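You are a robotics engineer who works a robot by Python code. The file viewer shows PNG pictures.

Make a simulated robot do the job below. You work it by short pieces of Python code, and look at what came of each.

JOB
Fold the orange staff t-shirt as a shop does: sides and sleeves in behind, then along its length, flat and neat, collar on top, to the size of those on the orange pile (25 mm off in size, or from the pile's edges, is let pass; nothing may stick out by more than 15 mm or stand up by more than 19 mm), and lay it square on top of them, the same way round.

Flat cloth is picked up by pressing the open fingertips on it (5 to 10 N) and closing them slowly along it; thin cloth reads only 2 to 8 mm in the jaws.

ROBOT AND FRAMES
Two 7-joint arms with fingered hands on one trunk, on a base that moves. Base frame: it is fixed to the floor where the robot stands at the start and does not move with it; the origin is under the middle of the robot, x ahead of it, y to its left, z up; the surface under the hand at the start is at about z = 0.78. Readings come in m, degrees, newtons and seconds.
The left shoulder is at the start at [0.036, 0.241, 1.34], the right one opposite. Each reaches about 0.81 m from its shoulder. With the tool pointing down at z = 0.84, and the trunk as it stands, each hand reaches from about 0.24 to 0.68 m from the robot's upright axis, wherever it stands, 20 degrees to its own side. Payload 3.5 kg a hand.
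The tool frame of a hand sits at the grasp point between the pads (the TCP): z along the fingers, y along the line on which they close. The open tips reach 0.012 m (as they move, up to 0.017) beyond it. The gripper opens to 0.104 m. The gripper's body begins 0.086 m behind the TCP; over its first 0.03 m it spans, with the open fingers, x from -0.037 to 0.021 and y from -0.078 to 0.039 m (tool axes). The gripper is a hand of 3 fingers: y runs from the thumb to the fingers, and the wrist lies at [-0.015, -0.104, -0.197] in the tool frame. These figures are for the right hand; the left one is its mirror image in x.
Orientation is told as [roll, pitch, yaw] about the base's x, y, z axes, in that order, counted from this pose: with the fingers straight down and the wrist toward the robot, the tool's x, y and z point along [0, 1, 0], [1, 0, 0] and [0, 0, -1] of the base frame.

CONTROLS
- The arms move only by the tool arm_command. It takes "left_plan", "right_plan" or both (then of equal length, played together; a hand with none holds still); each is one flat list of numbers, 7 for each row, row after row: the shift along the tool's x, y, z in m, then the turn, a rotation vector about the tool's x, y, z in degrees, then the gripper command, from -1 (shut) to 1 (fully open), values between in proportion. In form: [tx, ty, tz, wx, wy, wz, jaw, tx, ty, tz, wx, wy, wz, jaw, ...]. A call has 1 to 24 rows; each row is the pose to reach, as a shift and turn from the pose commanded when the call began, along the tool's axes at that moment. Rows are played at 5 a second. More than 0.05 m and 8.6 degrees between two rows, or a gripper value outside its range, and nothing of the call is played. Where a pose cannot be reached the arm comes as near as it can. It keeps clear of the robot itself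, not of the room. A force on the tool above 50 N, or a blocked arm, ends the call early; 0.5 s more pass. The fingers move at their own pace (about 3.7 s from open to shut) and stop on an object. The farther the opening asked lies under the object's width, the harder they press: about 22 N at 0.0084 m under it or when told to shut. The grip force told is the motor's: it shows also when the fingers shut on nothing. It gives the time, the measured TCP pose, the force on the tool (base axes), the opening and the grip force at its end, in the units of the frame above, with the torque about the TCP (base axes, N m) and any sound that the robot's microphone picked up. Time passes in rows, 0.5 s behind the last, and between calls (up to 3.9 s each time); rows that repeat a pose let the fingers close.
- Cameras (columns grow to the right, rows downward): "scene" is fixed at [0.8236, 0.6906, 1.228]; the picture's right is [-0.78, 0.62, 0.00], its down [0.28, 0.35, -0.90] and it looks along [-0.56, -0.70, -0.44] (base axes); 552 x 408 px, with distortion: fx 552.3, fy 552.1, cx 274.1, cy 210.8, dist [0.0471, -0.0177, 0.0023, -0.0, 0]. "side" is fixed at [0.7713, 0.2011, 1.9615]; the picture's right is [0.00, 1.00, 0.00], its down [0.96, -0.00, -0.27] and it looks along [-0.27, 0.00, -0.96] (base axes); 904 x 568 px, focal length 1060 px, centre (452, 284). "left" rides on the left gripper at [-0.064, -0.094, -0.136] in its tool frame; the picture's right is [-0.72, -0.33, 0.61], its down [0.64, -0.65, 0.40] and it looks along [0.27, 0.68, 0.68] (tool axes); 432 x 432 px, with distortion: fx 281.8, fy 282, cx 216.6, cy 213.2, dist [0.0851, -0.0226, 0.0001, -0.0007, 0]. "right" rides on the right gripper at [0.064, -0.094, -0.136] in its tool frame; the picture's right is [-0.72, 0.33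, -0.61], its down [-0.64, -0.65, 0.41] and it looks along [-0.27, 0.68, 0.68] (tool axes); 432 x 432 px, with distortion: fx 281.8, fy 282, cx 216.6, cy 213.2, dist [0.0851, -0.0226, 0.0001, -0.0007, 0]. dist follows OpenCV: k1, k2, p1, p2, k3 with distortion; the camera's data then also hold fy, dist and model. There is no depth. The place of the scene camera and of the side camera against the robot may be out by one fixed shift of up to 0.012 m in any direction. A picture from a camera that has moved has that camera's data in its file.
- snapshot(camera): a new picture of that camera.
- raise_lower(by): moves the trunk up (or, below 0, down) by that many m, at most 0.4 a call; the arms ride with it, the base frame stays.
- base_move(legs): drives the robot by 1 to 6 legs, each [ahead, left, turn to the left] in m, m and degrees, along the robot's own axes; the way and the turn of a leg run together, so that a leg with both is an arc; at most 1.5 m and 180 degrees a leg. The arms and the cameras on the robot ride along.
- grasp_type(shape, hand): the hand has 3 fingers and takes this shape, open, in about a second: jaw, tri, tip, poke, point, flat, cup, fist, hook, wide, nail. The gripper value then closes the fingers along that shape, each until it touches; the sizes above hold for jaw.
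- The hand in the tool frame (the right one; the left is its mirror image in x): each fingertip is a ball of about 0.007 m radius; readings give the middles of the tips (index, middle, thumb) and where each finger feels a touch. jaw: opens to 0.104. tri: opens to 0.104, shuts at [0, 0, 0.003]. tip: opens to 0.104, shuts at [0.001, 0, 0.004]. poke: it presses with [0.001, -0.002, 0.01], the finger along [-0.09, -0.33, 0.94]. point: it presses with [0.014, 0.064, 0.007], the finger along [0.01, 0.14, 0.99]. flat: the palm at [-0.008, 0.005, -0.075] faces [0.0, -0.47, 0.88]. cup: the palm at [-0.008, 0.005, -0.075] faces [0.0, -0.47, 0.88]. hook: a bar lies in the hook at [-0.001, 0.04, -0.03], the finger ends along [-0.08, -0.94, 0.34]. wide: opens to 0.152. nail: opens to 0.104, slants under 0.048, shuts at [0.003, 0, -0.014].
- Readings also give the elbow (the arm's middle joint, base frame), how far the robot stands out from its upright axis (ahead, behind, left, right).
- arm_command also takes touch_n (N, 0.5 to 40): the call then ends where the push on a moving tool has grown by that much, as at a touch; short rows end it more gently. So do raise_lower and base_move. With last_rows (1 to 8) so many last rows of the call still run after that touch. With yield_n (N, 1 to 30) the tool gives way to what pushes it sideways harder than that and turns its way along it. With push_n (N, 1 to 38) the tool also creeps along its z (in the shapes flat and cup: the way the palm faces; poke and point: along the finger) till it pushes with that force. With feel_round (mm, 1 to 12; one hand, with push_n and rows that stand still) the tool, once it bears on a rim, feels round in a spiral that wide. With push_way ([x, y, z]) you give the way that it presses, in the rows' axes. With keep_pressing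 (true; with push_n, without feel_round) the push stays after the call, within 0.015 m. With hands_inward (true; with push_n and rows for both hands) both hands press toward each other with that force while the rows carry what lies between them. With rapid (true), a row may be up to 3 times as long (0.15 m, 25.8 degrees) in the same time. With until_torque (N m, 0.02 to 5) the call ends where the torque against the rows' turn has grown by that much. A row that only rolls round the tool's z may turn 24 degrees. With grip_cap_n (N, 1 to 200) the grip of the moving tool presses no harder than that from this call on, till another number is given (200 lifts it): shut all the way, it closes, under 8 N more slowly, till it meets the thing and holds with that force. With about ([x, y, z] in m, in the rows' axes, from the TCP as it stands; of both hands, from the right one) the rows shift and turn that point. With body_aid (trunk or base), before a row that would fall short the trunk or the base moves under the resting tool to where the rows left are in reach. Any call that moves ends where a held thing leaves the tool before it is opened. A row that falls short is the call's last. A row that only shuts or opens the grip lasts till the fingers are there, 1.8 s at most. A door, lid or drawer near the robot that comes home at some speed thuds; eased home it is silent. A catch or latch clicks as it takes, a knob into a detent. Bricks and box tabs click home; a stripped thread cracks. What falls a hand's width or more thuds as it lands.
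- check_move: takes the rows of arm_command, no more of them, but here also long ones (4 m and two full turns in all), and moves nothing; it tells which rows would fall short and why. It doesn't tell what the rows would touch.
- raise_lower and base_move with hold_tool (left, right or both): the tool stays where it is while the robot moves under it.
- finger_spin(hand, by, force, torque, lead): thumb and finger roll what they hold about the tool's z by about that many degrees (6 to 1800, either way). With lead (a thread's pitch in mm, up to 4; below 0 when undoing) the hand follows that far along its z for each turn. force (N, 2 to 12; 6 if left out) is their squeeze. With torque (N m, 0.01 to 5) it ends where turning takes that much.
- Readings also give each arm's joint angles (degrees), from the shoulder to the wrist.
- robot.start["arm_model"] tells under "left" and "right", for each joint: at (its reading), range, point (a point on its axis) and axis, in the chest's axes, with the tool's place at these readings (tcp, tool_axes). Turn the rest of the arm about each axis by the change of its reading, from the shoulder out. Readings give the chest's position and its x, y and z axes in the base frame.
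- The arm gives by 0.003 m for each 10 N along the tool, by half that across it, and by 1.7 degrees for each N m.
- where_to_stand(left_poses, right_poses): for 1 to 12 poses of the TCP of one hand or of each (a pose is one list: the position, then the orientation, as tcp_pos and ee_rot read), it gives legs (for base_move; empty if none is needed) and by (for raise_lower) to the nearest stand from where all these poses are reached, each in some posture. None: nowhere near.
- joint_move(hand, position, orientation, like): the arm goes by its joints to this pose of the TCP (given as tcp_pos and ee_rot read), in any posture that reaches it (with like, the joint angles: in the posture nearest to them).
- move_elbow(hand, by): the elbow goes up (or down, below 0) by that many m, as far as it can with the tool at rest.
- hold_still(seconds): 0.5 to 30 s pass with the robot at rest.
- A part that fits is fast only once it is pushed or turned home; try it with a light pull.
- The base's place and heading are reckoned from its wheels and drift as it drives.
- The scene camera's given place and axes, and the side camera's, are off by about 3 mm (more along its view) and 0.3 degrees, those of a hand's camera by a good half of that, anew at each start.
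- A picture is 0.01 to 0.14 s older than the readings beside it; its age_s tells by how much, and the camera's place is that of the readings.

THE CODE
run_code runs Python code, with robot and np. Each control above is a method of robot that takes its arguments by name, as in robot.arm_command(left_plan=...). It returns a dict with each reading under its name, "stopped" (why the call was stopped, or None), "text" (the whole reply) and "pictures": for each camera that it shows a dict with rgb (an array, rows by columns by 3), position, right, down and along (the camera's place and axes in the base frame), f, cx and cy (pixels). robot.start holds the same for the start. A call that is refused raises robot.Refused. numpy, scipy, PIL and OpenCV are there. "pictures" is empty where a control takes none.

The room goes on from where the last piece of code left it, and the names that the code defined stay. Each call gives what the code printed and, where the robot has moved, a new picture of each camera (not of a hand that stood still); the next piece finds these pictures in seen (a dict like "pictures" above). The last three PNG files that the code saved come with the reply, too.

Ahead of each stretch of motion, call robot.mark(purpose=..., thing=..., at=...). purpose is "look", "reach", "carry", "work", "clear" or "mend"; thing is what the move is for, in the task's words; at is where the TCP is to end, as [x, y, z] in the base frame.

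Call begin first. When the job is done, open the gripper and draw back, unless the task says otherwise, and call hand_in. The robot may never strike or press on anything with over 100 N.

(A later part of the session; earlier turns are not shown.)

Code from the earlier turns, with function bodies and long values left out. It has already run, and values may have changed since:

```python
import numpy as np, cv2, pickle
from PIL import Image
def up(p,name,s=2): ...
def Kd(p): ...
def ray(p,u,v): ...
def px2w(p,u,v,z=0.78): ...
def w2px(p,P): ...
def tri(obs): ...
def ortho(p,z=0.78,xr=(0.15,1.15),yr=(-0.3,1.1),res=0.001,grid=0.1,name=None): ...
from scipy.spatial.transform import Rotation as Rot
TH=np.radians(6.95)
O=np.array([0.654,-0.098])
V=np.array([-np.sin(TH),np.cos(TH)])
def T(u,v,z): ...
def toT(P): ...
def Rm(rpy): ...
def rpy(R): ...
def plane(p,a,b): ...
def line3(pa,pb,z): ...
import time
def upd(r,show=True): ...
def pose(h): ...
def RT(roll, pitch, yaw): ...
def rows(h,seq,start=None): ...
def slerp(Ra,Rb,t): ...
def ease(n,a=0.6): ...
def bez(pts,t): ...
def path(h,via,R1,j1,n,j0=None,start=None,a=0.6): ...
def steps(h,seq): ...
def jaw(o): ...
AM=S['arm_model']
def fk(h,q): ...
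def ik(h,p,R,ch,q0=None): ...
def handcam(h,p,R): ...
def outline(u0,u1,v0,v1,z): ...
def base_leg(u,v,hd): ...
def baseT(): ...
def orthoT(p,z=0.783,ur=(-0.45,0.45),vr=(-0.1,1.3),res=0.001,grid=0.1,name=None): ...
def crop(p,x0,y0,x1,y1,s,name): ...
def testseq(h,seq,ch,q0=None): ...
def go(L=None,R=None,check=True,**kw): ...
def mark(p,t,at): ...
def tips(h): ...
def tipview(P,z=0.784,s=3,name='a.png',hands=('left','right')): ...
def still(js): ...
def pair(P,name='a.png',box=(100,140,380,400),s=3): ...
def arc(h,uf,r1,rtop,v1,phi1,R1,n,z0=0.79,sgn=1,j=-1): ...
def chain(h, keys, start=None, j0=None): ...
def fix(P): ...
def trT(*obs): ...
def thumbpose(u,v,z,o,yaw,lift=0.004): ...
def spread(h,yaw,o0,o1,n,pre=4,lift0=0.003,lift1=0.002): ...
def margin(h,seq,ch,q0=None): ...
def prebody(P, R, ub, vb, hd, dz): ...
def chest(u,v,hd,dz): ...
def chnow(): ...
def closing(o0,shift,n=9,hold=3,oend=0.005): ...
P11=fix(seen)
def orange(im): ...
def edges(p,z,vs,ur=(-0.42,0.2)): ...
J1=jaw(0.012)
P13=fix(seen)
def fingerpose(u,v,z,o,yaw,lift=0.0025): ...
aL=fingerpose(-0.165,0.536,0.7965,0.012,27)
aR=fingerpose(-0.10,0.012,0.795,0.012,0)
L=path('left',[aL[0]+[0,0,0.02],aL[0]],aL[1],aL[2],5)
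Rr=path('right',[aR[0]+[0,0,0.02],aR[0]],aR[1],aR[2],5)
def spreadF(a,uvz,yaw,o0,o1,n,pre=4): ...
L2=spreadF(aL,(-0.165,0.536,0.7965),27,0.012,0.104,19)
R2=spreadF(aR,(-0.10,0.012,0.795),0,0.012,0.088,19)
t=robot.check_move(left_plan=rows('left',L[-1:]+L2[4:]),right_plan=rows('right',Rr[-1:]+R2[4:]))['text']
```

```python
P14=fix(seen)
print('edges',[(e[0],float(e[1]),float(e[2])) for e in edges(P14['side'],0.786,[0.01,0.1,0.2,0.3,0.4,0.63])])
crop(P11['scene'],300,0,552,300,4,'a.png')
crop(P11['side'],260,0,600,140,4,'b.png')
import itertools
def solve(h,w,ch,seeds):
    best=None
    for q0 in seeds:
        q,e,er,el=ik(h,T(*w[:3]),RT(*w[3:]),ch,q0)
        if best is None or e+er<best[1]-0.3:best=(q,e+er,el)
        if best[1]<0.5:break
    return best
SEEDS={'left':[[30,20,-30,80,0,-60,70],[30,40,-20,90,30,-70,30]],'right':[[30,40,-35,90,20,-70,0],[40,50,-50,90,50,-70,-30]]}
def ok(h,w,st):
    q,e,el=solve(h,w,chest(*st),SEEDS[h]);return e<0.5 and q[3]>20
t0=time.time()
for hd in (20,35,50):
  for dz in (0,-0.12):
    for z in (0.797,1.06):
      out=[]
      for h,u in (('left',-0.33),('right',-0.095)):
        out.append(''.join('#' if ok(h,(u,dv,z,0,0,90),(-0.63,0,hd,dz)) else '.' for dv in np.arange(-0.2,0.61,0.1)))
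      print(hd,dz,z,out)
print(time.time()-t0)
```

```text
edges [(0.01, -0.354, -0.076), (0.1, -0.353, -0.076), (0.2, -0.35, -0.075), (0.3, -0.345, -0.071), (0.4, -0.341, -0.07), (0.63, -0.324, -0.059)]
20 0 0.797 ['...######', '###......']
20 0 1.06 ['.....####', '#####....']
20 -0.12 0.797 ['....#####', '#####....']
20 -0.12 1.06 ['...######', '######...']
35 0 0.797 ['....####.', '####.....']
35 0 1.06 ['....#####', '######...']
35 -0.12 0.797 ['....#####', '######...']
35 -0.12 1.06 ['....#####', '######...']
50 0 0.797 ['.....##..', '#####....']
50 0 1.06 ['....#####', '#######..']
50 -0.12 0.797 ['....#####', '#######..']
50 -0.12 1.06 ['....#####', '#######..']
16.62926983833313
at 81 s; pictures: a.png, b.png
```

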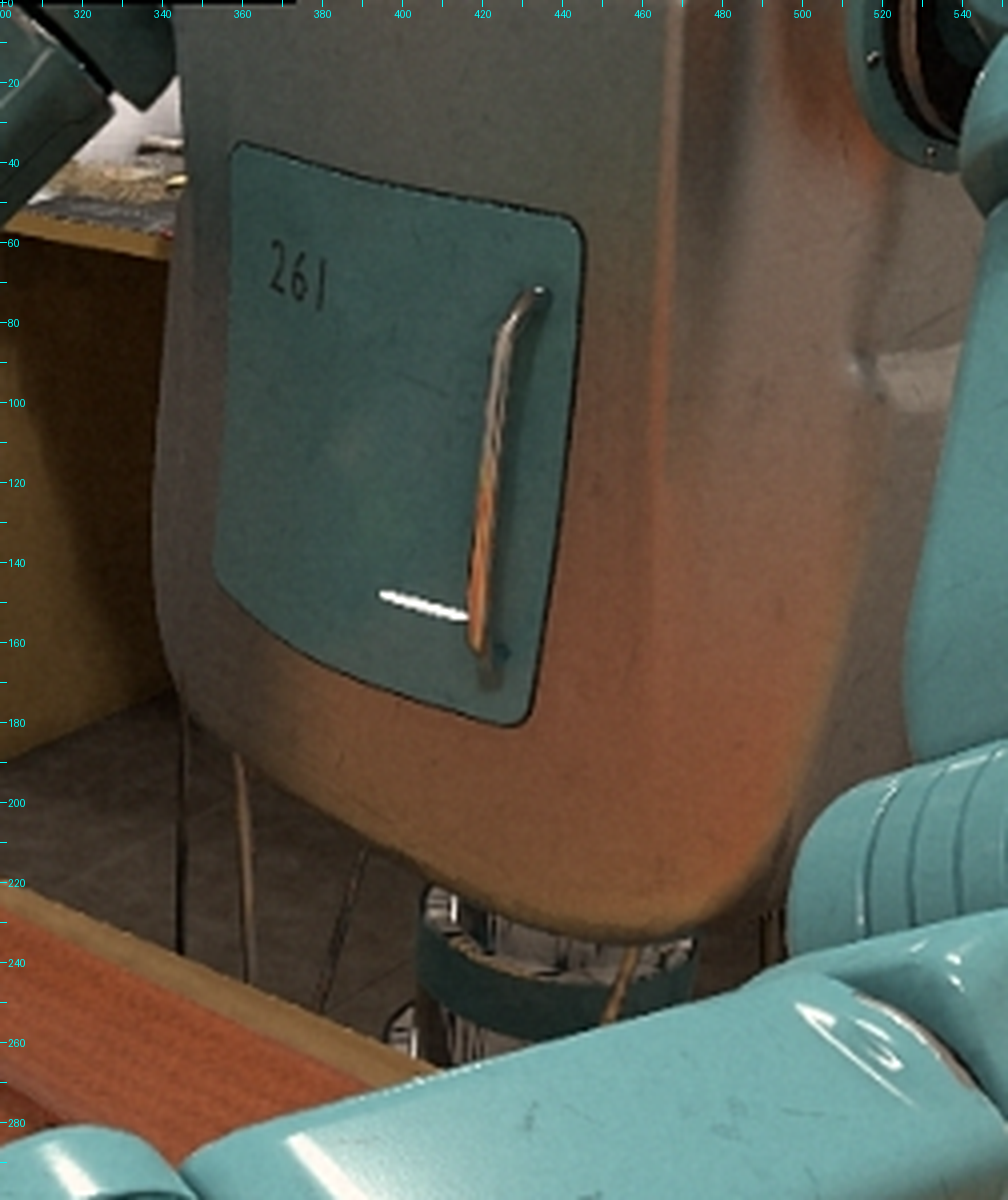

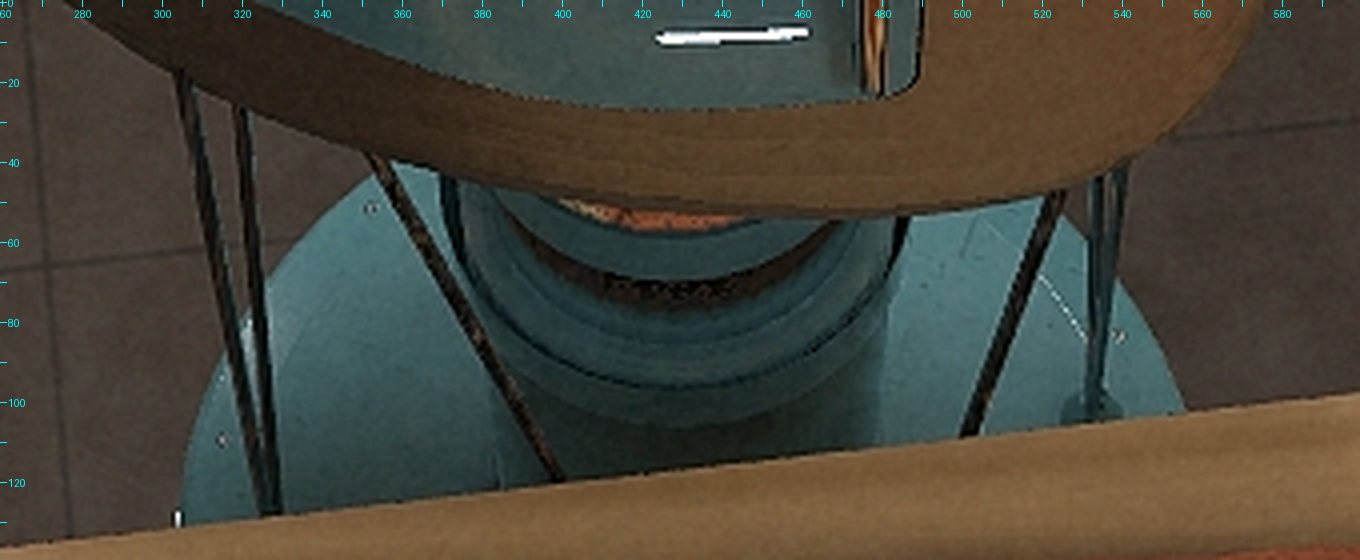

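```python
def body(X,xyh=(0.0198,0.1639,-9.3)):
    a=np.radians(xyh[2]);d=X[:2]-np.array(xyh[:2]);return np.array([d@[np.cos(a),np.sin(a)],d@[-np.sin(a),np.cos(a)],X[2]])
X,e=tri([(P11['scene'],428,180),(P11['side'],486,23)]);print('hatch corner',body(X),e)
sil_side=[(280,2),(305,18),(350,37),(400,47),(440,52),(480,53),(520,48),(545,38),(565,18),(573,0)]
sil_scene=[(339,150),(343,172),(358,188),(390,211),(420,228),(455,235),(475,230),(490,213)]
for z in (0.84,0.86,0.88):print(z,[tuple(body(px2w(P11['side'],*q,z))[:2].round(3).tolist()) for q in sil_side])
for q in sil_scene:
    c,r=ray(P11['scene'],*q);print(q,[body(c+r*(z-c[2])/r[2]).round(3).tolist() for z in (0.82,0.84,0.86)])
t0=time.time()
for hd in (30,45):
  for dz in (-0.08,-0.17):
    for z in (0.83,1.0,1.19):
      for yl,yr,ro in ((90,90,0),(75,75,0),(90,90,20)):
        out=[]
        for h,u,yw in (('left',-0.10,yl),('right',0.125,yr)):
            def okk(dv):
                R=Rot.from_rotvec(np.r_[V,0]*np.radians(-ro)).as_matrix()@RT(0,0,yw)
                w=(u,dv,z,*rpy(Rot.from_euler('z',-TH).as_matrix()@R));return ok(h,w,(-0.595,0,hd,dz))
            out.append(''.join('#' if okk(dv) else '.' for dv in np.arange(-0.1,0.41,0.05)))
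        print(hd,dz,z,(yl,ro),out)
print(time.time()-t0)
```

```text
hatch corner [0.14  0.1   0.904] [0.0008152977143748068, 0.0008152977143748368]
0.84 [(0.116, -0.15), (0.132, -0.116), (0.148, -0.059), (0.151, 0.001), (0.15, 0.049), (0.144, 0.095), (0.13, 0.14), (0.112, 0.168), (0.082, 0.187), (0.057, 0.194)]
0.86 [(0.127, -0.144), (0.143, -0.111), (0.159, -0.055), (0.162, 0.004), (0.161, 0.051), (0.155, 0.096), (0.141, 0.141), (0.123, 0.167), (0.094, 0.187), (0.069, 0.193)]
0.88 [(0.138, -0.139), (0.154, -0.106), (0.169, -0.051), (0.172, 0.007), (0.171, 0.053), (0.165, 0.097), (0.152, 0.141), (0.135, 0.167), (0.106, 0.186), (0.081, 0.192)]
(339, 150) [[0.04, -0.258, 0.82], [0.073, -0.214, 0.84], [0.106, -0.169, 0.86]]
(343, 172) [[0.105, -0.153, 0.82], [0.135, -0.114, 0.84], [0.165, -0.074, 0.86]]
(358, 188) [[0.127, -0.077, 0.82], [0.155, -0.041, 0.84], [0.184, -0.006, 0.86]]
(390, 211) [[0.137, 0.025, 0.82], [0.165, 0.055, 0.84], [0.193, 0.086, 0.86]]
(420, 228) [[0.136, 0.094, 0.82], [0.164, 0.121, 0.84], [0.192, 0.149, 0.86]]
(455, 235) [[0.105, 0.137, 0.82], [0.135, 0.162, 0.84], [0.164, 0.187, 0.86]]
(475, 230) [[0.066, 0.14, 0.82], [0.098, 0.165, 0.84], [0.129, 0.19, 0.86]]
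(490, 213) [[-0.001, 0.11, 0.82], [0.034, 0.136, 0.84], [0.069, 0.163, 0.86]]
30 -0.08 0.83 (90, 0) ['...........', '...........']
30 -0.08 0.83 (75, 0) ['........###', '...........']
30 -0.08 0.83 (90, 20) ['......#####', '#####......']
30 -0.08 1.0 (90, 0) ['.......####', '###........']
30 -0.08 1.0 (75, 0) ['......#####', '#####......']
30 -0.08 1.0 (90, 20) ['.....######', '#######....']
30 -0.08 1.19 (90, 0) ['........###', '...........']
30 -0.08 1.19 (75, 0) ['......#####', '####.......']
30 -0.08 1.19 (90, 20) ['.....######', '######.....']
30 -0.17 0.83 (90, 0) ['.......####', '####.......']
30 -0.17 0.83 (75, 0) ['......#####', '#####......']
30 -0.17 0.83 (90, 20) ['.....######', '#######....']
30 -0.17 1.0 (90, 0) ['.......####', '#####......']
30 -0.17 1.0 (75, 0) ['......#####', '######.....']
30 -0.17 1.0 (90, 20) ['.....######', '########...']
30 -0.17 1.19 (90, 0) ['........###', '...........']
30 -0.17 1.19 (75, 0) ['.......####', '####.......']
30 -0.17 1.19 (90, 20) ['......#####', '######.....']
45 -0.08 0.83 (90, 0) ['...........', '####.......']
45 -0.08 0.83 (75, 0) ['...........', '######.....']
45 -0.08 0.83 (90, 20) ['...........', '#######....']
45 -0.08 1.0 (90, 0) ['...........', '#######....']
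45 -0.08 1.0 (75, 0) ['...........', '########...']
45 -0.08 1.0 (90, 20) ['........###', '#########..']
45 -0.08 1.19 (90, 0) ['...........', '######.....']
45 -0.08 1.19 (75, 0) ['...........', '#######....']
45 -0.08 1.19 (90, 20) ['.........##', '#########..']
45 -0.17 0.83 (90, 0) ['...........', '#######....']
45 -0.17 0.83 (75, 0) ['...........', '########...']
45 -0.17 0.83 (90, 20) ['.........##', '#########..']
45 -0.17 1.0 (90, 0) ['...........', '########...']
45 -0.17 1.0 (75, 0) ['...........', '#########..']
45 -0.17 1.0 (90, 20) ['........###', '##########.']
45 -0.17 1.19 (90, 0) ['...........', '######.....']
45 -0.17 1.19 (75, 0) ['...........', '#######....']
45 -0.17 1.19 (90, 20) ['.........##', '########...']
55.3702712059021
at 81 s; pictures: none, as the robot has not moved
```

```python
for st in ((-0.66,0.30,5,-0.17),(-0.65,0.30,8,-0.12)):
    print(st);ch=chest(*st)
    testseq('left',[(-0.25,0.4,0.88,0,0,-10),(-0.28,0.25,0.88,0,0,-50),(-0.333,0.02,0.85,0,0,-90),(-0.333,0.02,0.797,0,0,-90),(-0.328,0.12,0.93,0,0,-90),(-0.325,0.21,1.06,0,0,-90)],ch)
    testseq('right',[(-0.12,0.05,0.88,0,0,45),(-0.098,0.02,0.85,0,0,90),(-0.098,0.02,0.797,0,0,90),(-0.09,0.21,1.06,0,0,90)],ch)
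    ch=chest(st[0],st[1]+0.33,st[2],st[3])
    testseq('left',[(-0.31,0.54,1.04,0,0,-90),(-0.307,0.62,0.92,0,0,-90),(-0.305,0.69,0.81,0,0,-90),(-0.305,0.72,0.80,0,0,-90)],ch,q0=[40,60,-40,110,60,-60,-30])
    testseq('right',[(-0.08,0.54,1.04,0,0,90),(-0.075,0.69,0.81,0,0,90),(-0.075,0.72,0.80,0,0,90)],ch,q0=[50,50,-40,80,60,-60,-30])
```

```text
(-0.66, 0.3, 5, -0.17)
   left (-0.25, 0.4, 0.88, 0, 0, -10) err 0.0 0.0 [  34.   17.  -45.  131.   10. -105.   39.] [-0.47  0.62  0.91]
   left (-0.28, 0.25, 0.88, 0, 0, -50) err 0.0 0.0 [ 42.   3. -56. 117.  25. -93.  16.] [-0.43  0.55  0.92]
   left (-0.333, 0.02, 0.85, 0, 0, -90) err 11.5 4.2 [ 72. -22. -90.  72.  63. -51.  -1.] [-0.36  0.43  1.04]
   left (-0.333, 0.02, 0.797, 0, 0, -90) err 12.8 4.5 [ 62. -22. -90.  67.  57. -48.  -7.] [-0.38  0.43  1.01]
   left (-0.328, 0.12, 0.93, 0, 0, -90) err 0.0 0.0 [ 77.  -9. -78.  94.  66. -69.   3.] [-0.33  0.5   1.06]
   left (-0.325, 0.21, 1.06, 0, 0, -90) err 0.0 0.0 [ 88.   3. -63. 109.  83. -82.   7.] [-0.31  0.56  1.12]
   right (-0.12, 0.05, 0.88, 0, 0, 45) err 0.0 0.0 [ 33.  41.  -9. 104.  60. -82. -20.] [-0.43 -0.11  0.97]
   right (-0.098, 0.02, 0.85, 0, 0, 90) err 0.0 0.0 [ 53.  37. -21.  66.  79. -97. -78.] [-0.36 -0.09  1.01]
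   right (-0.098, 0.02, 0.797, 0, 0, 90) err 0.0 0.0 [ 50.  35. -22.  59.  77. -91. -85.] [-0.36 -0.08  1.  ]
   right (-0.09, 0.21, 1.06, 0, 0, 90) err 0.0 0.0 [  78.   18.  -27.   74.   77. -107.  -43.] [-0.28  0.01  1.09]
   left (-0.31, 0.54, 1.04, 0, 0, -90) err 0.0 0.0 [ 87.   4. -65. 106.  82. -79.   3.] [-0.31  0.9   1.12]
   left (-0.307, 0.62, 0.92, 0, 0, -90) err 0.0 0.0 [ 72.  22. -72. 117.  75. -70.  -7.] [-0.35  0.99  1.04]
   left (-0.305, 0.69, 0.81, 0, 0, -90) err 0.0 0.0 [ 60.  36. -77. 114.  72. -59. -25.] [-0.41  1.05  1.01]
   left (-0.305, 0.72, 0.8, 0, 0, -90) err 0.0 0.0 [ 59.  41. -76. 115.  75. -57. -30.] [-0.43  1.07  1.01]
   right (-0.08, 0.54, 1.04, 0, 0, 90) err 0.0 0.0 [ 82.  24. -41.  71.  87. -97. -45.] [-0.28  0.31  1.1 ]
   right (-0.075, 0.69, 0.81, 0, 0, 90) err 0.0 0.0 [ 69.   1. -52.  43.  75. -69. -60.] [-0.3   0.44  1.03]
   right (-0.075, 0.72, 0.8, 0, 0, 90) err 0.0 0.0 [ 71.  -6. -52.  30.  75. -65. -65.] [-0.3   0.48  1.05]
(-0.65, 0.3, 8, -0.12)
   left (-0.25, 0.4, 0.88, 0, 0, -10) err 0.0 0.0 [ 28.  16. -48. 124.   6. -94.  36.] [-0.51  0.63  0.95]
   left (-0.28, 0.25, 0.88, 0, 0, -50) err 0.0 0.0 [ 36.   3. -60. 110.  23. -83.  13.] [-0.46  0.56  0.96]
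   left (-0.333, 0.02, 0.85, 0, 0, -90) err 19.7 6.9 [ 59. -22. -90.  68.  57. -47.  -9.] [-0.39  0.44  1.05]
   left (-0.333, 0.02, 0.797, 0, 0, -90) err 23.1 7.5 [ 51. -22. -90.  62.  53. -42. -15.] [-0.41  0.43  1.03]
   left (-0.328, 0.12, 0.93, 0, 0, -90) err 0.0 0.0 [ 65. -12. -79.  89.  60. -68.  -5.] [-0.36  0.49  1.07]
   left (-0.325, 0.21, 1.06, 0, 0, -90) err 0.0 0.0 [ 77.  -0. -64. 108.  75. -83.   1.] [-0.33  0.56  1.12]
   right (-0.12, 0.05, 0.88, 0, 0, 45) err 0.0 0.0 [ 22.  42.  -7. 102.  60. -74. -23.] [-0.44 -0.12  1.01]
   right (-0.098, 0.02, 0.85, 0, 0, 90) err 0.0 0.0 [ 44.  39. -19.  63.  79. -91. -83.] [-0.36 -0.09  1.04]
   right (-0.098, 0.02, 0.797, 0, 0, 90) err 0.0 0.0 [ 44.  36. -20.  54.  77. -86. -91.] [-0.36 -0.07  1.03]
   right (-0.09, 0.21, 1.06, 0, 0, 90) err 0.0 0.0 [  67.   23.  -25.   80.   76. -104.  -44.] [-0.28 -0.    1.1 ]
   left (-0.31, 0.54, 1.04, 0, 0, -90) err 0.0 0.0 [ 81.   3. -71. 105.  78. -74.  -1.] [-0.33  0.91  1.14]
   left (-0.307, 0.62, 0.92, 0, 0, -90) err 0.0 0.0 [ 67.  20. -78. 111.  72. -64. -13.] [-0.38  0.99  1.08]
   left (-0.305, 0.69, 0.81, 0, 0, -90) err 0.0 0.0 [ 57.  31. -82. 105.  72. -53. -32.] [-0.43  1.03  1.05]
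   left (-0.305, 0.72, 0.8, 0, 0, -90) err 0.0 0.0 [ 56.  35. -82. 104.  75. -51. -38.] [-0.44  1.05  1.05]
   right (-0.08, 0.54, 1.04, 0, 0, 90) err 0.0 0.0 [ 72.  30. -40.  77.  86. -92. -45.] [-0.28  0.3   1.12]
   right (-0.075, 0.69, 0.81, 0, 0, 90) err 0.0 0.0 [ 63.   2. -51.  38.  75. -64. -66.] [-0.3   0.45  1.07]
   right (-0.075, 0.72, 0.8, 0, 0, 90) err 0.0 0.0 [ 68.  -8. -49.  18.  77. -60. -75.] [-0.3   0.5   1.09]
at 81 s; pictures: none, as the robot has not moved
```

```python
def axisang(h,q): return q
def scan(h,u,z,R,st,dvs,q0):
    out='';q=np.array(q0,float);ch=chest(*st)
    for dv in dvs:
        qq,e,er,el=ik(h,T(u,st[1]+dv,z),R,ch,q)
        good=e+er<0.5 and qq[3]>20
        if good:q=qq
        out+='#' if good else '.'
    return out
dvs=np.arange(0.0,0.501,0.025)
qL0=[10,10,-30,110,-40,-90,100];qR0=[40,35,-30,90,60,-90,-40]
print(dvs)
for ub,hd,dz in ((-0.62,40,-0.12),(-0.65,40,-0.12),(-0.65,40,-0.17),(-0.63,50,-0.15),(-0.66,30,-0.15)):
  for yw in (90,78):
    for z in (0.797,1.06):
        st=(ub,0,hd,dz)
        print(st,yw,z,scan('left',-0.325,z,RT(0,0,yw),st,dvs[::-1],qL0)[::-1],scan('right',-0.09,z,RT(0,0,yw),st,dvs,qR0))
print(ik('left',T(-0.325,0.25,0.797),RT(0,0,80),chest(-0.65,0,40,-0.15),qL0),ik('right',T(-0.09,0.25,0.797),RT(0,0,80),chest(-0.65,0,40,-0.15),qR0))
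```

```text
[0.    0.025 0.05  0.075 0.1   0.125 0.15  0.175 0.2   0.225 0.25  0.275
 0.3   0.325 0.35  0.375 0.4   0.425 0.45  0.475 0.5  ]
(-0.62, 0, 40, -0.12) 90 0.797 .......############## ###############......
(-0.62, 0, 40, -0.12) 90 1.06 ..................... ##################...
(-0.62, 0, 40, -0.12) 78 0.797 .....################ ################.....
(-0.62, 0, 40, -0.12) 78 1.06 ....................# ##################...
(-0.65, 0, 40, -0.12) 90 0.797 .......############## ##############.......
(-0.65, 0, 40, -0.12) 90 1.06 ....................# #################....
(-0.65, 0, 40, -0.12) 78 0.797 .....################ ###############......
(-0.65, 0, 40, -0.12) 78 1.06 ...................## ##################...
(-0.65, 0, 40, -0.17) 90 0.797 ..........########### ################.....
(-0.65, 0, 40, -0.17) 90 1.06 ..................... #################....
(-0.65, 0, 40, -0.17) 78 0.797 .......############## #################....
(-0.65, 0, 40, -0.17) 78 1.06 ..................... ##################...
(-0.63, 0, 50, -0.15) 90 0.797 .........############ ##################...
(-0.63, 0, 50, -0.15) 90 1.06 ..................... ####################.
(-0.63, 0, 50, -0.15) 78 0.797 .......############## ###################..
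(-0.63, 0, 50, -0.15) 78 1.06 ..................... ####################.
(-0.66, 0, 30, -0.15) 90 0.797 ........############# #############........
(-0.66, 0, 30, -0.15) 90 1.06 ....................# ##############.......
(-0.66, 0, 30, -0.15) 78 0.797 ......############### ##############.......
(-0.66, 0, 30, -0.15) 78 1.06 ....................# ###############......
(array([  22.269,  -14.887,  -50.894,   91.897,  -37.643, -109.392,
         78.588]), np.float64(0.00047262170680230435), np.float64(1.74198742723968e-05), array([-0.62 ,  0.21 ,  0.916])) (array([ 42.177,  19.549, -26.526,  77.454,  43.36 , -66.571, -21.235]), np.float64(7.075210272533226e-05), np.float64(3.974741981861228e-05), array([-0.244, -0.089,  0.964]))
at 81 s; pictures: none, as the robot has not moved
```

```python
LU=np.linalg.norm(np.array(AM['left']['point'][3])-AM['left']['point'][1]);LF=np.linalg.norm(np.array(AM['left']['point'][5])-AM['left']['point'][3]);print(LU,LF)
def RW(yaw,pitch,lean):
    # yaw about z, pitch about the hand's x, then lean of the whole hand toward the robot about the table's v
    return Rot.from_rotvec(np.r_[V,0]*np.radians(-lean)).as_matrix()@RT(0,pitch,yaw)
SW=np.radians(np.arange(-20,101,5))
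def quick(h,P,Rs,ch,wall=1.13):
    c,C=ch;s=1 if h=='left' else -1
    Sh=c+C@np.array([0.02,0.2405*s,0]);W=P+Rs@np.array([0.015*s,-0.104,-0.197]);F=Rs@np.array([0,0.637,0.771])
    d=W-Sh;D=np.linalg.norm(d,axis=1);n=d/D[:,None]
    a=(LU**2-LF**2+D**2)/(2*D);rho=np.sqrt(np.clip(LU**2-a**2,0,None))
    dn=np.array([0,0,-1.])-n*(-n[:,2:3]);dn/=np.linalg.norm(dn,axis=1)[:,None];ou=np.cross(n,dn)*s
    E=Sh+(n*a[:,None])[:,None]+rho[:,None,None]*(np.cos(SW)[None,:,None]*dn[:,None]+np.sin(SW)[None,:,None]*ou[:,None])
    up_=((E-Sh)/LU)@C;j2=np.degrees(np.arcsin(np.clip(up_[...,1]*s,-1,1)))
    fo=(W[:,None]-E)/LF;j6=np.degrees(np.arccos(np.clip((fo*F[:,None]).sum(-1),-1,1)))
    Ev=(E[...,:2]-O)@V
    good=(j2>-14)&(j6<107)&(D[:,None]<0.565)&(D[:,None]>0.22)&(Ev<wall)&(E[...,2]>0.89)
    return good.sum(1)
ORI=[(y,p,l) for y in (60,70,80,90) for p in (-35,-25,-15,0,15,25) for l in (0,10,20,30)]
RS=np.array([RW(*o) for o in ORI]);COST=np.array([((90-y)/15)**2+(p/22)**2+(l/13)**2 for y,p,l in ORI])
def best(h,u,v,z,ch,cost=COST):
    g=quick(h,T(u,v,z),RS,ch)>=4
    if not g.any():return 99,None
    i=np.argmin(np.where(g,cost,1e9));return cost[i],ORI[i]
def search(wps,ubs,vbs,hds,dzs,top=4):
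    out=[]
    for st in itertools.product(ubs,vbs,hds,dzs):
        ch=chest(*st)
        if toT(ch[0]+ch[1]@np.array([0.02,0.2405,0]))[1]>1.12:continue
        rs=[best(h,u,v,z,ch) for (uL,uR,v,z) in wps for h,u in (('left',uL),('right',uR))]
        out.append((round(max(r[0] for r in rs)+0.2*sum(r[0] for r in rs),1),tuple(round(float(x),3) for x in st),[r[1] for r in rs]))
    out.sort(key=lambda x:x[0])
    for o in out[:top]:print(o)
print('last');search([(-0.097,0.122,1.10,0.83)],[-0.59],np.arange(0.76,0.95,0.02),(25,30,35,40),(-0.17,-0.13))
print('lower half');search([(-0.097,0.122,0.92,1.01),(-0.097,0.122,1.10,0.83)],[-0.59],np.arange(0.72,0.95,0.02),(25,30,35,40),(-0.17,-0.13))
print('upper half');search([(-0.097,0.122,0.74,1.19),(-0.097,0.122,0.92,1.01)],[-0.59],np.arange(0.5,0.8,0.02),(25,30,35,40),(-0.17,-0.1,-0.05,0,0.05))
print('whole');search([(-0.097,0.122,0.74,1.19),(-0.097,0.122,0.92,1.01),(-0.097,0.122,1.10,0.83)],[-0.59],np.arange(0.6,0.9,0.02),(20,25,30,35,40),(-0.17,-0.12,-0.07))
```

```text
0.3029982343182877 0.2799718735873302
last
(np.float64(5.5), (-0.59, 0.78, 40.0, -0.17), [(70, 0, 20), (70, -15, 10)])
(np.float64(5.8), (-0.59, 0.76, 40.0, -0.17), [(80, 15, 10), (70, -15, 20)])
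(np.float64(6.4), (-0.59, 0.8, 35.0, -0.17), [(70, 0, 20), (70, -15, 20)])
(np.float64(7.3), (-0.59, 0.78, 35.0, -0.17), [(80, 0, 10), (60, -25, 10)])
lower half
(np.float64(9.8), (-0.59, 0.74, 40.0, -0.17), [(90, 25, 30), (90, 0, 0), (80, 15, 10), (60, -15, 20)])
(np.float64(119.2), (-0.59, 0.72, 30.0, -0.17), [(90, 15, 10), (80, -15, 0), (90, 0, 0), None])
(np.float64(119.2), (-0.59, 0.74, 30.0, -0.17), [(80, 15, 10), (90, 0, 10), (90, 0, 0), None])
(np.float64(119.3), (-0.59, 0.72, 25.0, -0.13), [(80, 15, 0), (80, -15, 10), (90, 0, 0), None])
upper half
(np.float64(7.1), (-0.59, 0.58, 30.0, -0.17), [(80, 25, 20), (80, -15, 10), (90, 15, 0), (70, -35, 10)])
(np.float64(7.9), (-0.59, 0.54, 35.0, -0.17), [(70, 25, 20), (80, -15, 10), (80, 0, 0), (70, -35, 10)])
(np.float64(8.9), (-0.59, 0.56, 35.0, -0.17), [(90, 25, 30), (80, -15, 0), (80, 0, 0), (70, -25, 10)])
(np.float64(9.0), (-0.59, 0.5, 40.0, -0.17), [(80, 15, 30), (80, -15, 10), (90, 0, 10), (70, -25, 20)])
whole
(np.float64(121.1), (-0.59, 0.6, 30.0, -0.12), [(80, 25, 20), (90, -15, 10), (90, 0, 0), (70, -25, 20), (80, 0, 10), None])
(np.float64(121.1), (-0.59, 0.62, 30.0, -0.17), [(80, 25, 30), (80, -15, 0), (90, 15, 0), (70, -15, 10), (80, 0, 0), None])
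(np.float64(121.2), (-0.59, 0.62, 30.0, -0.12), [(90, 25, 30), (80, -15, 0), (80, 0, 0), (70, -25, 10), (90, 0, 10), None])
(np.float64(121.2), (-0.59, 0.64, 25.0, -0.12), [(80, 25, 20), (80, -15, 10), (90, 15, 0), (70, -25, 20), (80, 0, 0), None])
at 81 s; pictures: none, as the robot has not moved
```

```python
FLAT=np.where([(p==0 and l==0 and y>=80) for y,p,l in ORI],COST,1e6)
def search2(wps,ubs,vbs,hds,dzs,top=4):
    out=[]
    for st in itertools.product(ubs,vbs,hds,dzs):
        ch=chest(*st)
        rs=[best(h,u,v,z,ch,FLAT if fl else COST) for (uL,uR,v,z,fl) in wps for h,u in (('left',uL),('right',uR))]
        out.append((round(float(max(r[0] for r in rs)+0.2*sum(r[0] for r in rs)),1),tuple(round(float(x),3) for x in st),[r[1] for r in rs]))
    out.sort(key=lambda x:x[0])
    for o in out[:top]:print(o)
print('F1 up');search2([(-0.333,-0.098,0.02,0.797,1),(-0.33,-0.093,0.1,0.93,0),(-0.326,-0.09,0.19,1.05,0)],(-0.62,-0.66,-0.70),np.arange(-0.3,0,0.03),(20,30,40),(-0.17,-0.1,-0.03,0.04))
print('F1 down');search2([(-0.315,-0.08,0.47,1.05,0),(-0.31,-0.077,0.58,0.93,0),(-0.305,-0.075,0.70,0.80,1)],(-0.62,-0.66,-0.70),np.arange(0.2,0.55,0.03),(20,30,40),(-0.17,-0.1,-0.03,0.04))
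print('F2 lift');search2([(-0.315,-0.095,0.39,0.805,1),(-0.28,-0.06,0.46,1.0,0),(-0.2,0.02,0.5,1.2,0)],(-0.60,-0.63,-0.66,-0.70),np.arange(0.05,0.35,0.03),(20,30,40),(-0.17,-0.1,-0.03,0.04))
```

```text
F1 up
(0.6, (-0.62, -0.21, 40.0, -0.03), [(90, 0, 0), (90, 0, 0), (90, 0, 0), (90, 0, 0), (80, 0, 0), (90, -15, 0)])
(0.6, (-0.62, -0.18, 40.0, -0.03), [(80, 0, 0), (90, 0, 0), (90, 0, 0), (90, 0, 0), (90, 15, 0), (90, 0, 0)])
(0.7, (-0.62, -0.24, 40.0, -0.1), [(90, 0, 0), (90, 0, 0), (90, 15, 0), (90, 0, 0), (90, 15, 0), (90, -15, 0)])
(0.7, (-0.62, -0.15, 30.0, -0.03), [(90, 0, 0), (90, 0, 0), (90, 15, 0), (90, 0, 0), (90, 15, 0), (80, 0, 0)])
F1 down
(5.1, (-0.62, 0.38, 40.0, -0.1), [(80, 25, 20), (90, 0, 0), (90, 15, 0), (90, 0, 0), (90, 0, 0), (80, 0, 0)])
(6.8, (-0.66, 0.35, 40.0, -0.17), [(70, 25, 20), (90, 0, 0), (90, 15, 10), (90, 0, 0), (90, 0, 0), (80, 0, 0)])
(9.5, (-0.62, 0.32, 40.0, -0.17), [(60, 25, 20), (90, 0, 0), (90, 25, 0), (90, 0, 0), (90, 0, 0), (80, 0, 0)])
(118.9, (-0.62, 0.41, 40.0, -0.1), [None, (90, 0, 0), (90, 15, 0), (90, 0, 0), (90, 0, 0), (90, 0, 0)])
F2 lift
(1.3, (-0.6, 0.17, 40.0, -0.03), [(90, 0, 0), (90, 0, 0), (90, 15, 0), (90, 0, 0), (80, 15, 0), (90, -15, 0)])
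(1.4, (-0.6, 0.14, 40.0, -0.03), [(90, 0, 0), (90, 0, 0), (80, 0, 0), (90, 0, 0), (80, 15, 0), (80, -15, 0)])
(1.5, (-0.6, 0.2, 40.0, -0.03), [(80, 0, 0), (90, 0, 0), (90, 15, 0), (90, 0, 0), (90, 15, 10), (80, 0, 0)])
(1.5, (-0.63, 0.17, 40.0, -0.03), [(80, 0, 0), (90, 0, 0), (80, 0, 0), (90, 0, 0), (80, 15, 0), (80, -15, 0)])
at 81 s; pictures: none, as the robot has not moved
```

```python
def emu(h,wps):
    c0,C0=chnow();seq=[]
    for st,(u,v,z),R in wps:
        c,C=chest(*st) if st is not None else (c0,C0)
        seq.append((c0+C0@C.T@(T(u,v,z)-c),C0@C.T@R,0))
    t=robot.check_move(**{h+'_plan':rows(h,seq)})['text']
    return t.split('\n')[0][:400]
for name,yl,A,B in (('same',82,(-0.62,-0.19,38,-0.06),(-0.62,0.43,38,-0.06)),('same2',82,(-0.62,-0.19,38,-0.12),(-0.62,0.42,38,-0.12)),('mirror',-88,(-0.66,0.17,5,-0.17),(-0.66,0.62,5,-0.17))):
    pl=15 if yl>0 else 0
    if yl>0: pre=[(None,(-0.22,0.51,0.88),RT(0,0,27)),(A,(-0.333,0.02,0.86),RT(0,0,yl))]
    else: pre=[(None,(-0.22,0.51,0.88),RT(0,0,27)),(None,(-0.25,0.42,0.88),RT(0,0,-40)),(A,(-0.333,0.02,0.86),RT(0,0,yl))]
    wl=pre+[(A,(-0.333,0.02,0.797),RT(0,0,yl)),(A,(-0.33,0.10,0.92),RT(0,pl,yl)),(A,(-0.327,0.18,1.03),RT(0,pl,yl)),(B,(-0.313,0.51,1.03),RT(0,pl,yl)),(B,(-0.31,0.6,0.92),RT(0,pl,yl)),(B,(-0.305,0.69,0.81),RT(0,0,yl)),(B,(-0.305,0.72,0.80),RT(0,0,yl))]
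    wr=[(None,(-0.15,0.012,0.88),RT(0,0,0)),(A,(-0.098,0.02,0.86),RT(0,0,85)),(A,(-0.098,0.02,0.797),RT(0,0,85)),(A,(-0.095,0.10,0.92),RT(0,0,85)),(A,(-0.092,0.18,1.03),RT(0,0,85)),(B,(-0.08,0.51,1.03),RT(0,0,85)),(B,(-0.077,0.6,0.92),RT(0,0,85)),(B,(-0.075,0.69,0.81),RT(0,0,85)),(B,(-0.075,0.72,0.80),RT(0,0,85))]
    print(name);print('  L',emu('left',wl));print('  R',emu('right',wr))
```

```text
same
  L every row is in reach
  R every row is in reach
same2
  L every row is in reach
  R every row is in reach
mirror
  L left hand would fall short: row 2 (row 2: joint 4 at its end (1 is at the shoulder); short by 0.067 m and 48.0 degrees; another posture of the arm reaches the last pose; with body_aid the robot looks for a place from which the rows are in reach)
  R every row is in reach
at 84 s; pictures: scene, left, side
```

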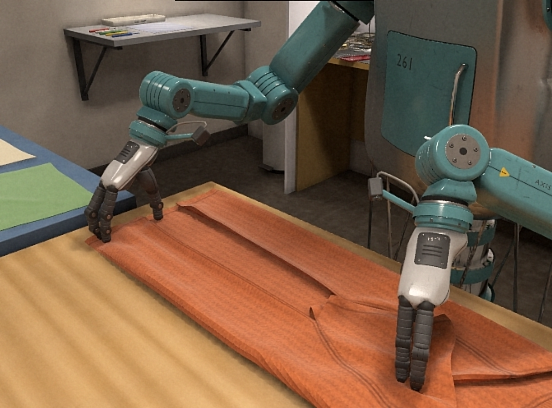

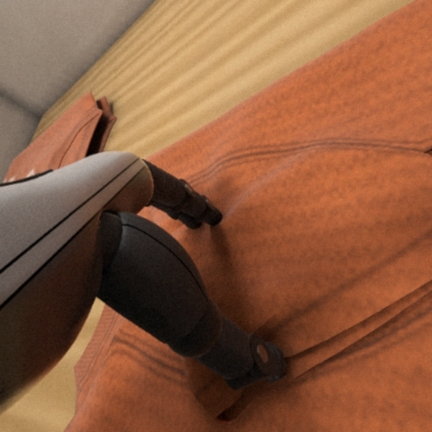

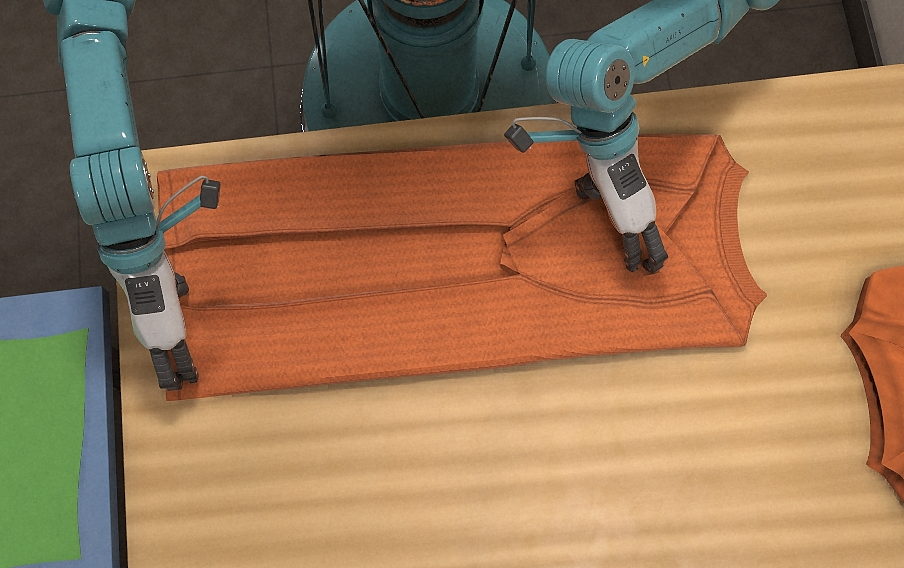

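```python
mark('clear','far side of the orange t-shirt',pose('left')[0]+[0,0,0.11])
r=upd(robot.raise_lower(by=0.11))
print(r['chest position'],r['chest axes'],chest(*baseT()[0],baseT()[1],-0.06))
```

```text
t 87.1 stopped None
  left T [-0.218  0.509  0.903] rot [0.2, 0.7, 34.0] F [-0.1, -0.3, -0.4] open 0.0952 gf 0.0
  right T [-0.151  0.012  0.901] rot [0.3, 0.6, 6.9] F [-0.4, 0.1, 0.2] open 0.0877 gf 0.1
[-0.0331, 0.1521, 1.2815] [[0.983, -0.1673, -0.0753], [0.1677, 0.9858, 0.0], [0.0743, -0.0126, 0.9972]] (array([-0.029,  0.151,  1.281]), array([[ 0.982,  0.168,  0.083],
       [-0.167,  0.986, -0.014],
       [-0.084,  0.   ,  0.996]]))
at 87 s; pictures: scene, right, left, side
```

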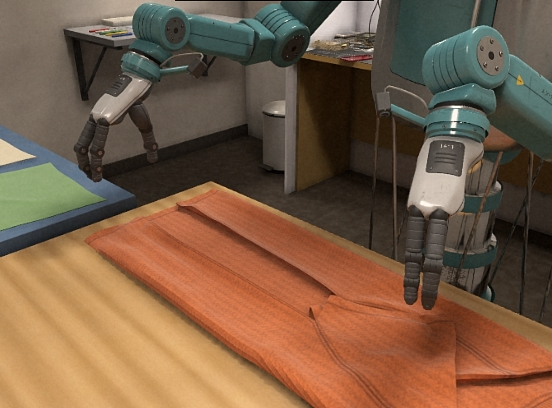

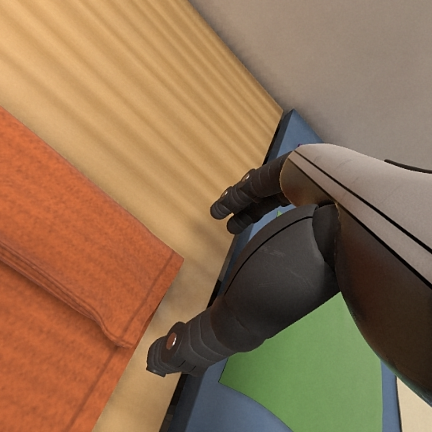

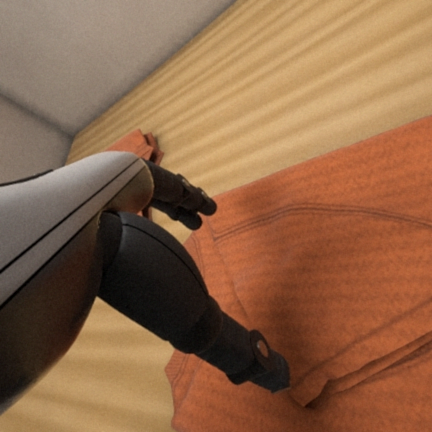

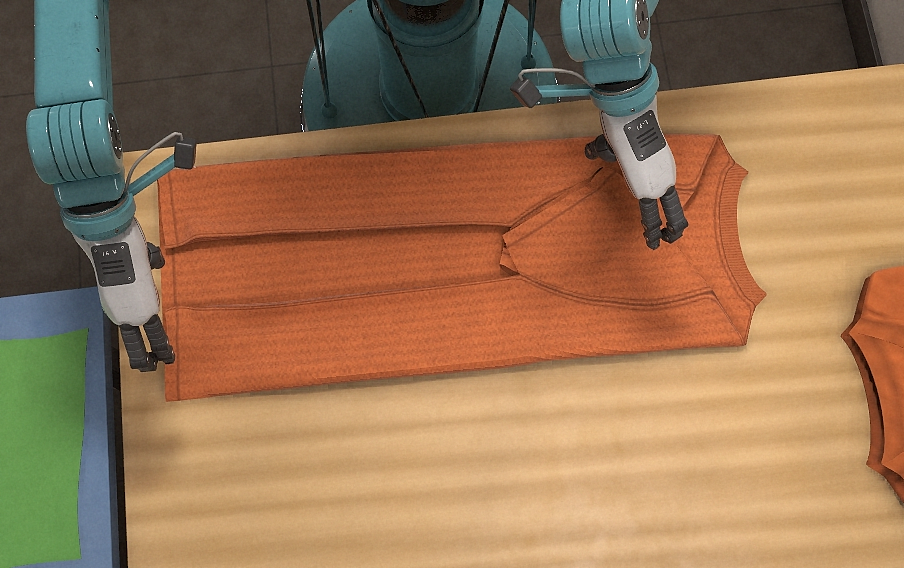

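```python
P15=fix(seen)
crop(P15['scene'],270,250,552,408,5,'a.png')
crop(P15['left'],150,160,432,432,4,'b.png')
orthoT(P15['side'],z=0.787,vr=(-0.1,0.8),ur=(-0.42,0.02),res=0.0006,grid=0.05,name='c.png')
print(trT((P15['left'],305,407),(P15['scene'],457,322)),trT((P15['left'],305,407),(P15['side'],612,163)))
```

```text
(array([-0.295,  0.525,  0.79 ]), array([0.007, 0.007])) (array([-0.295,  0.525,  0.786]), array([0.006, 0.006]))
at 87 s; pictures: a.png, b.png, c.png
```

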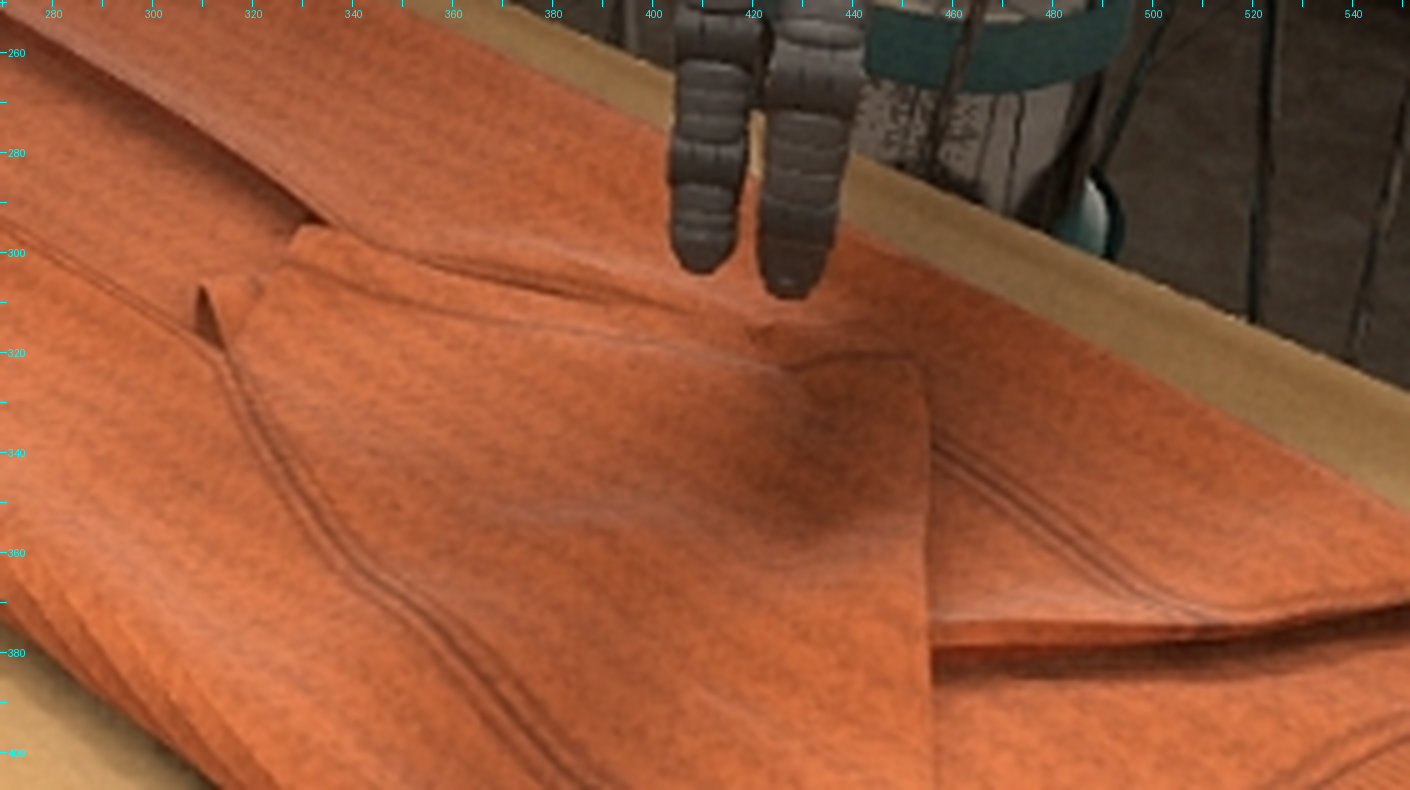

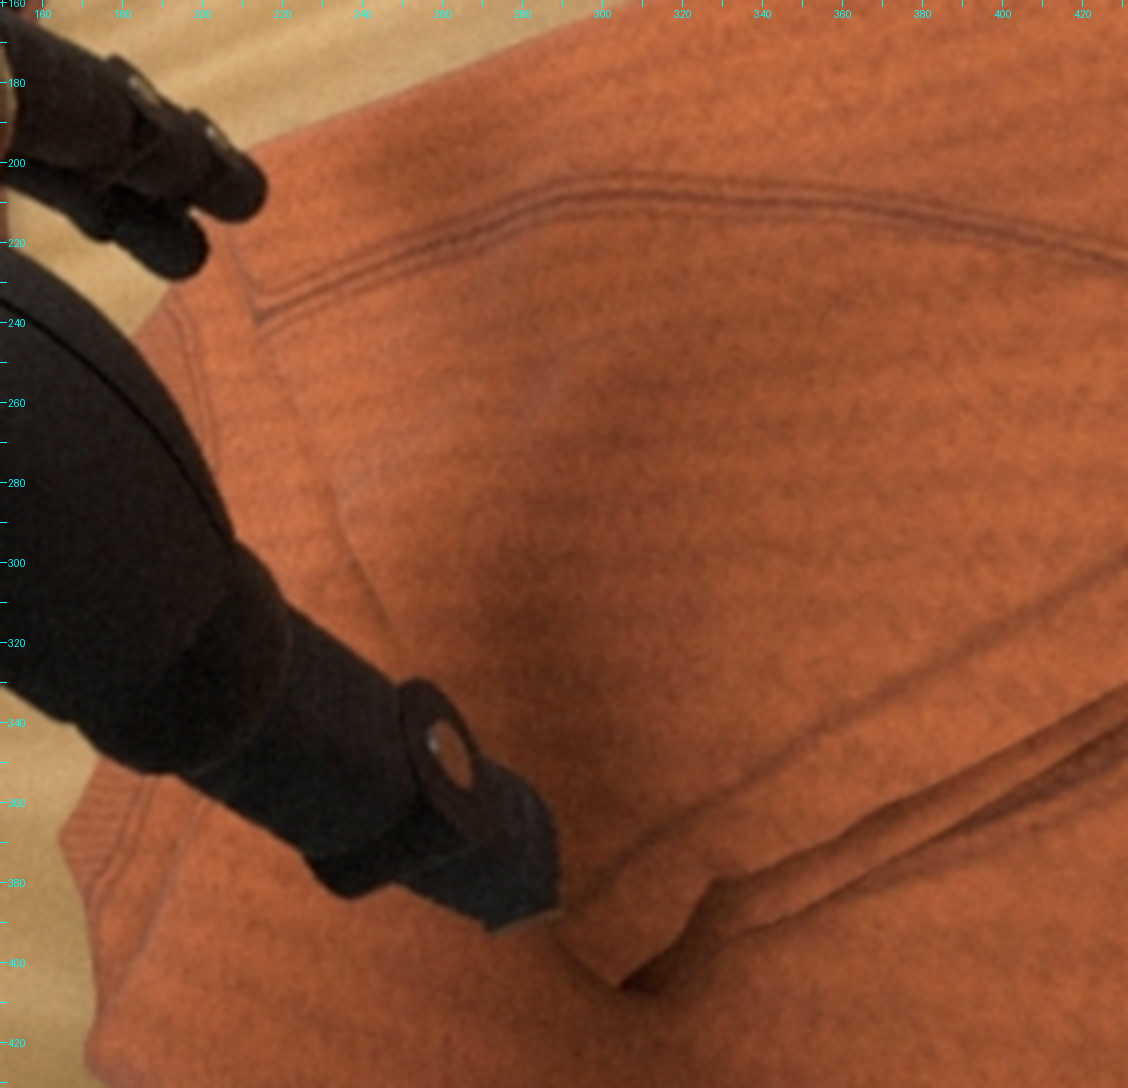

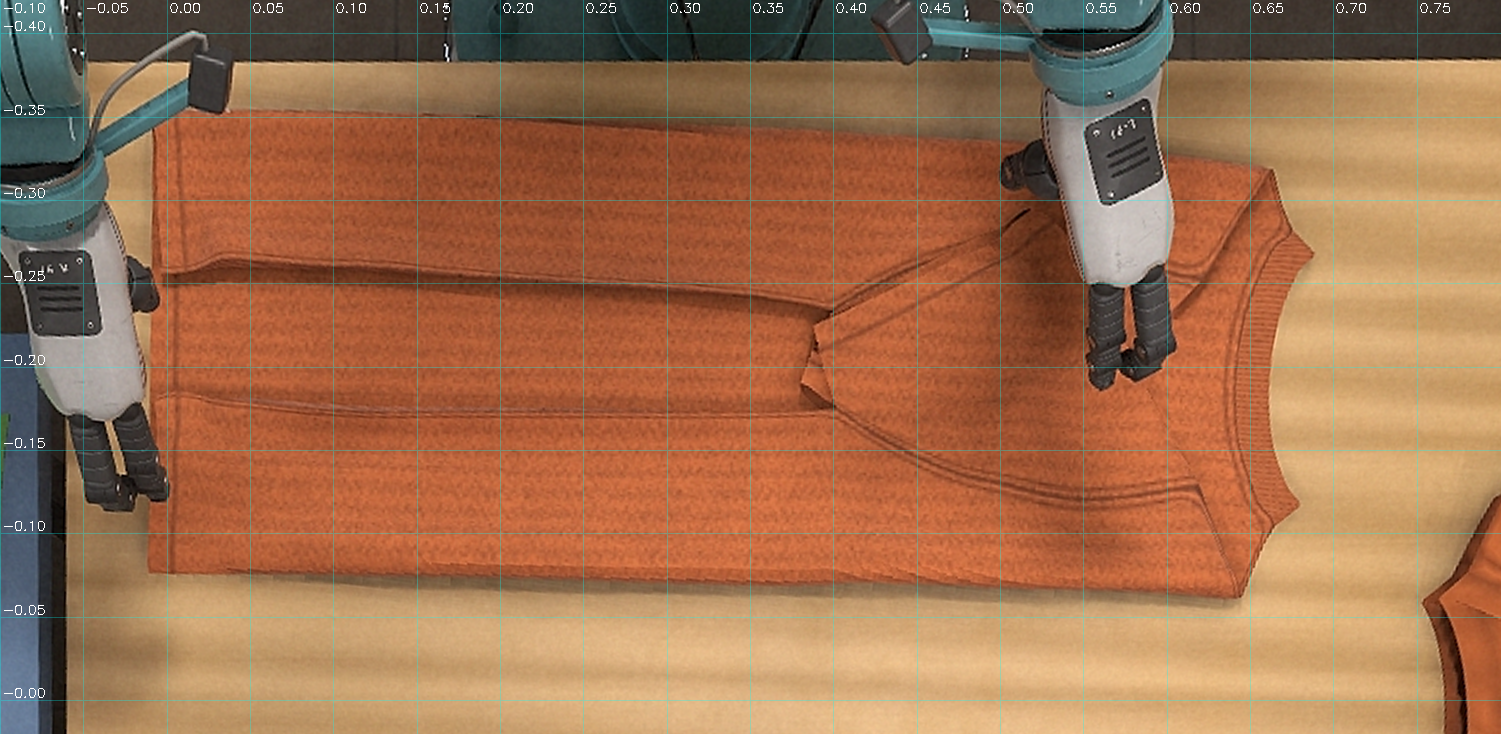

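```python
mark('reach','hem corners of the orange t-shirt',T(-0.333,0.02,0.85))
leg=base_leg(-0.62,-0.19,38);print(leg)
r=upd(robot.base_move(legs=[leg]));print(baseT())
J4=jaw(0.046)
if r['stopped'] is None:
    L=path('left',[T(-0.38,0.1,0.91),T(-0.335,0.02,0.88),T(-0.335,0.02,0.84)],RT(0,0,83),J4,14,j0=jaw(0.09))
    Rr=path('right',[T(-0.096,0.02,0.89),T(-0.096,0.02,0.84)],RT(0,0,87),J4,14,j0=jaw(0.085))
    print(steps('left',L),steps('right',Rr))
    r=go(L,Rr);print(r['left_joint angles'],r['right_joint angles'],toT(r['left_elbow']),toT(r['right_elbow']))
```

```text
[-0.04377300797007374, -0.550035008800151, 54.650000000000006]
t 91.7 stopped None
  left T [-0.494  0.278  0.904] rot [0.1, 0.6, 88.2] F [-0.5, -0.8, -0.6] open 0.0952 gf 0.1
  right T [-0.052  0.041  0.903] rot [0.2, 0.5, 61.0] F [-0.1, -0.1, 0.3] open 0.0877 gf 0.0
(array([-0.626, -0.196]), np.float64(37.6))
(np.float64(0.038), np.float64(0.2)) (np.float64(0.008), np.float64(3.1))
CHECK: left hand would fall short: row 11, 12 (row 11: the arm would meet the robot's body; short by 0.011 m and 0.0 degrees; another posture of the arm reaches the last pose; with body_aid the robot looks for a place from which the rows are in reach)
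left fingertips at the last pose, as now bent (base frame): [[0.325, -0.061, 0.837], [0.308, -0.06, 0.836], [0.319, -0.178, 0.839]]
right fingertips at the last pose, as now bent (base frame): [[0.547, -0.039, 0.836], [0.564, -0.038, 0.836], [0.56, -0.141, 0.837]]
Traceback (most recent call last):
  File "code51", line 10, in <module>
    r=go(L,Rr);print(r['left_joint angles'],r['right_joint angles'],toT(r['left_elbow']),toT(r['right_elbow']))
  File "code12", line 9, in go
    print('CHECK:',t);raise RuntimeError('not in reach')
                      ^^^^^^^^^^^^^^^^^^^^^^^^^^^^^^^^^^
RuntimeError: not in reach
at 92 s; pictures: scene, right, left, side
```

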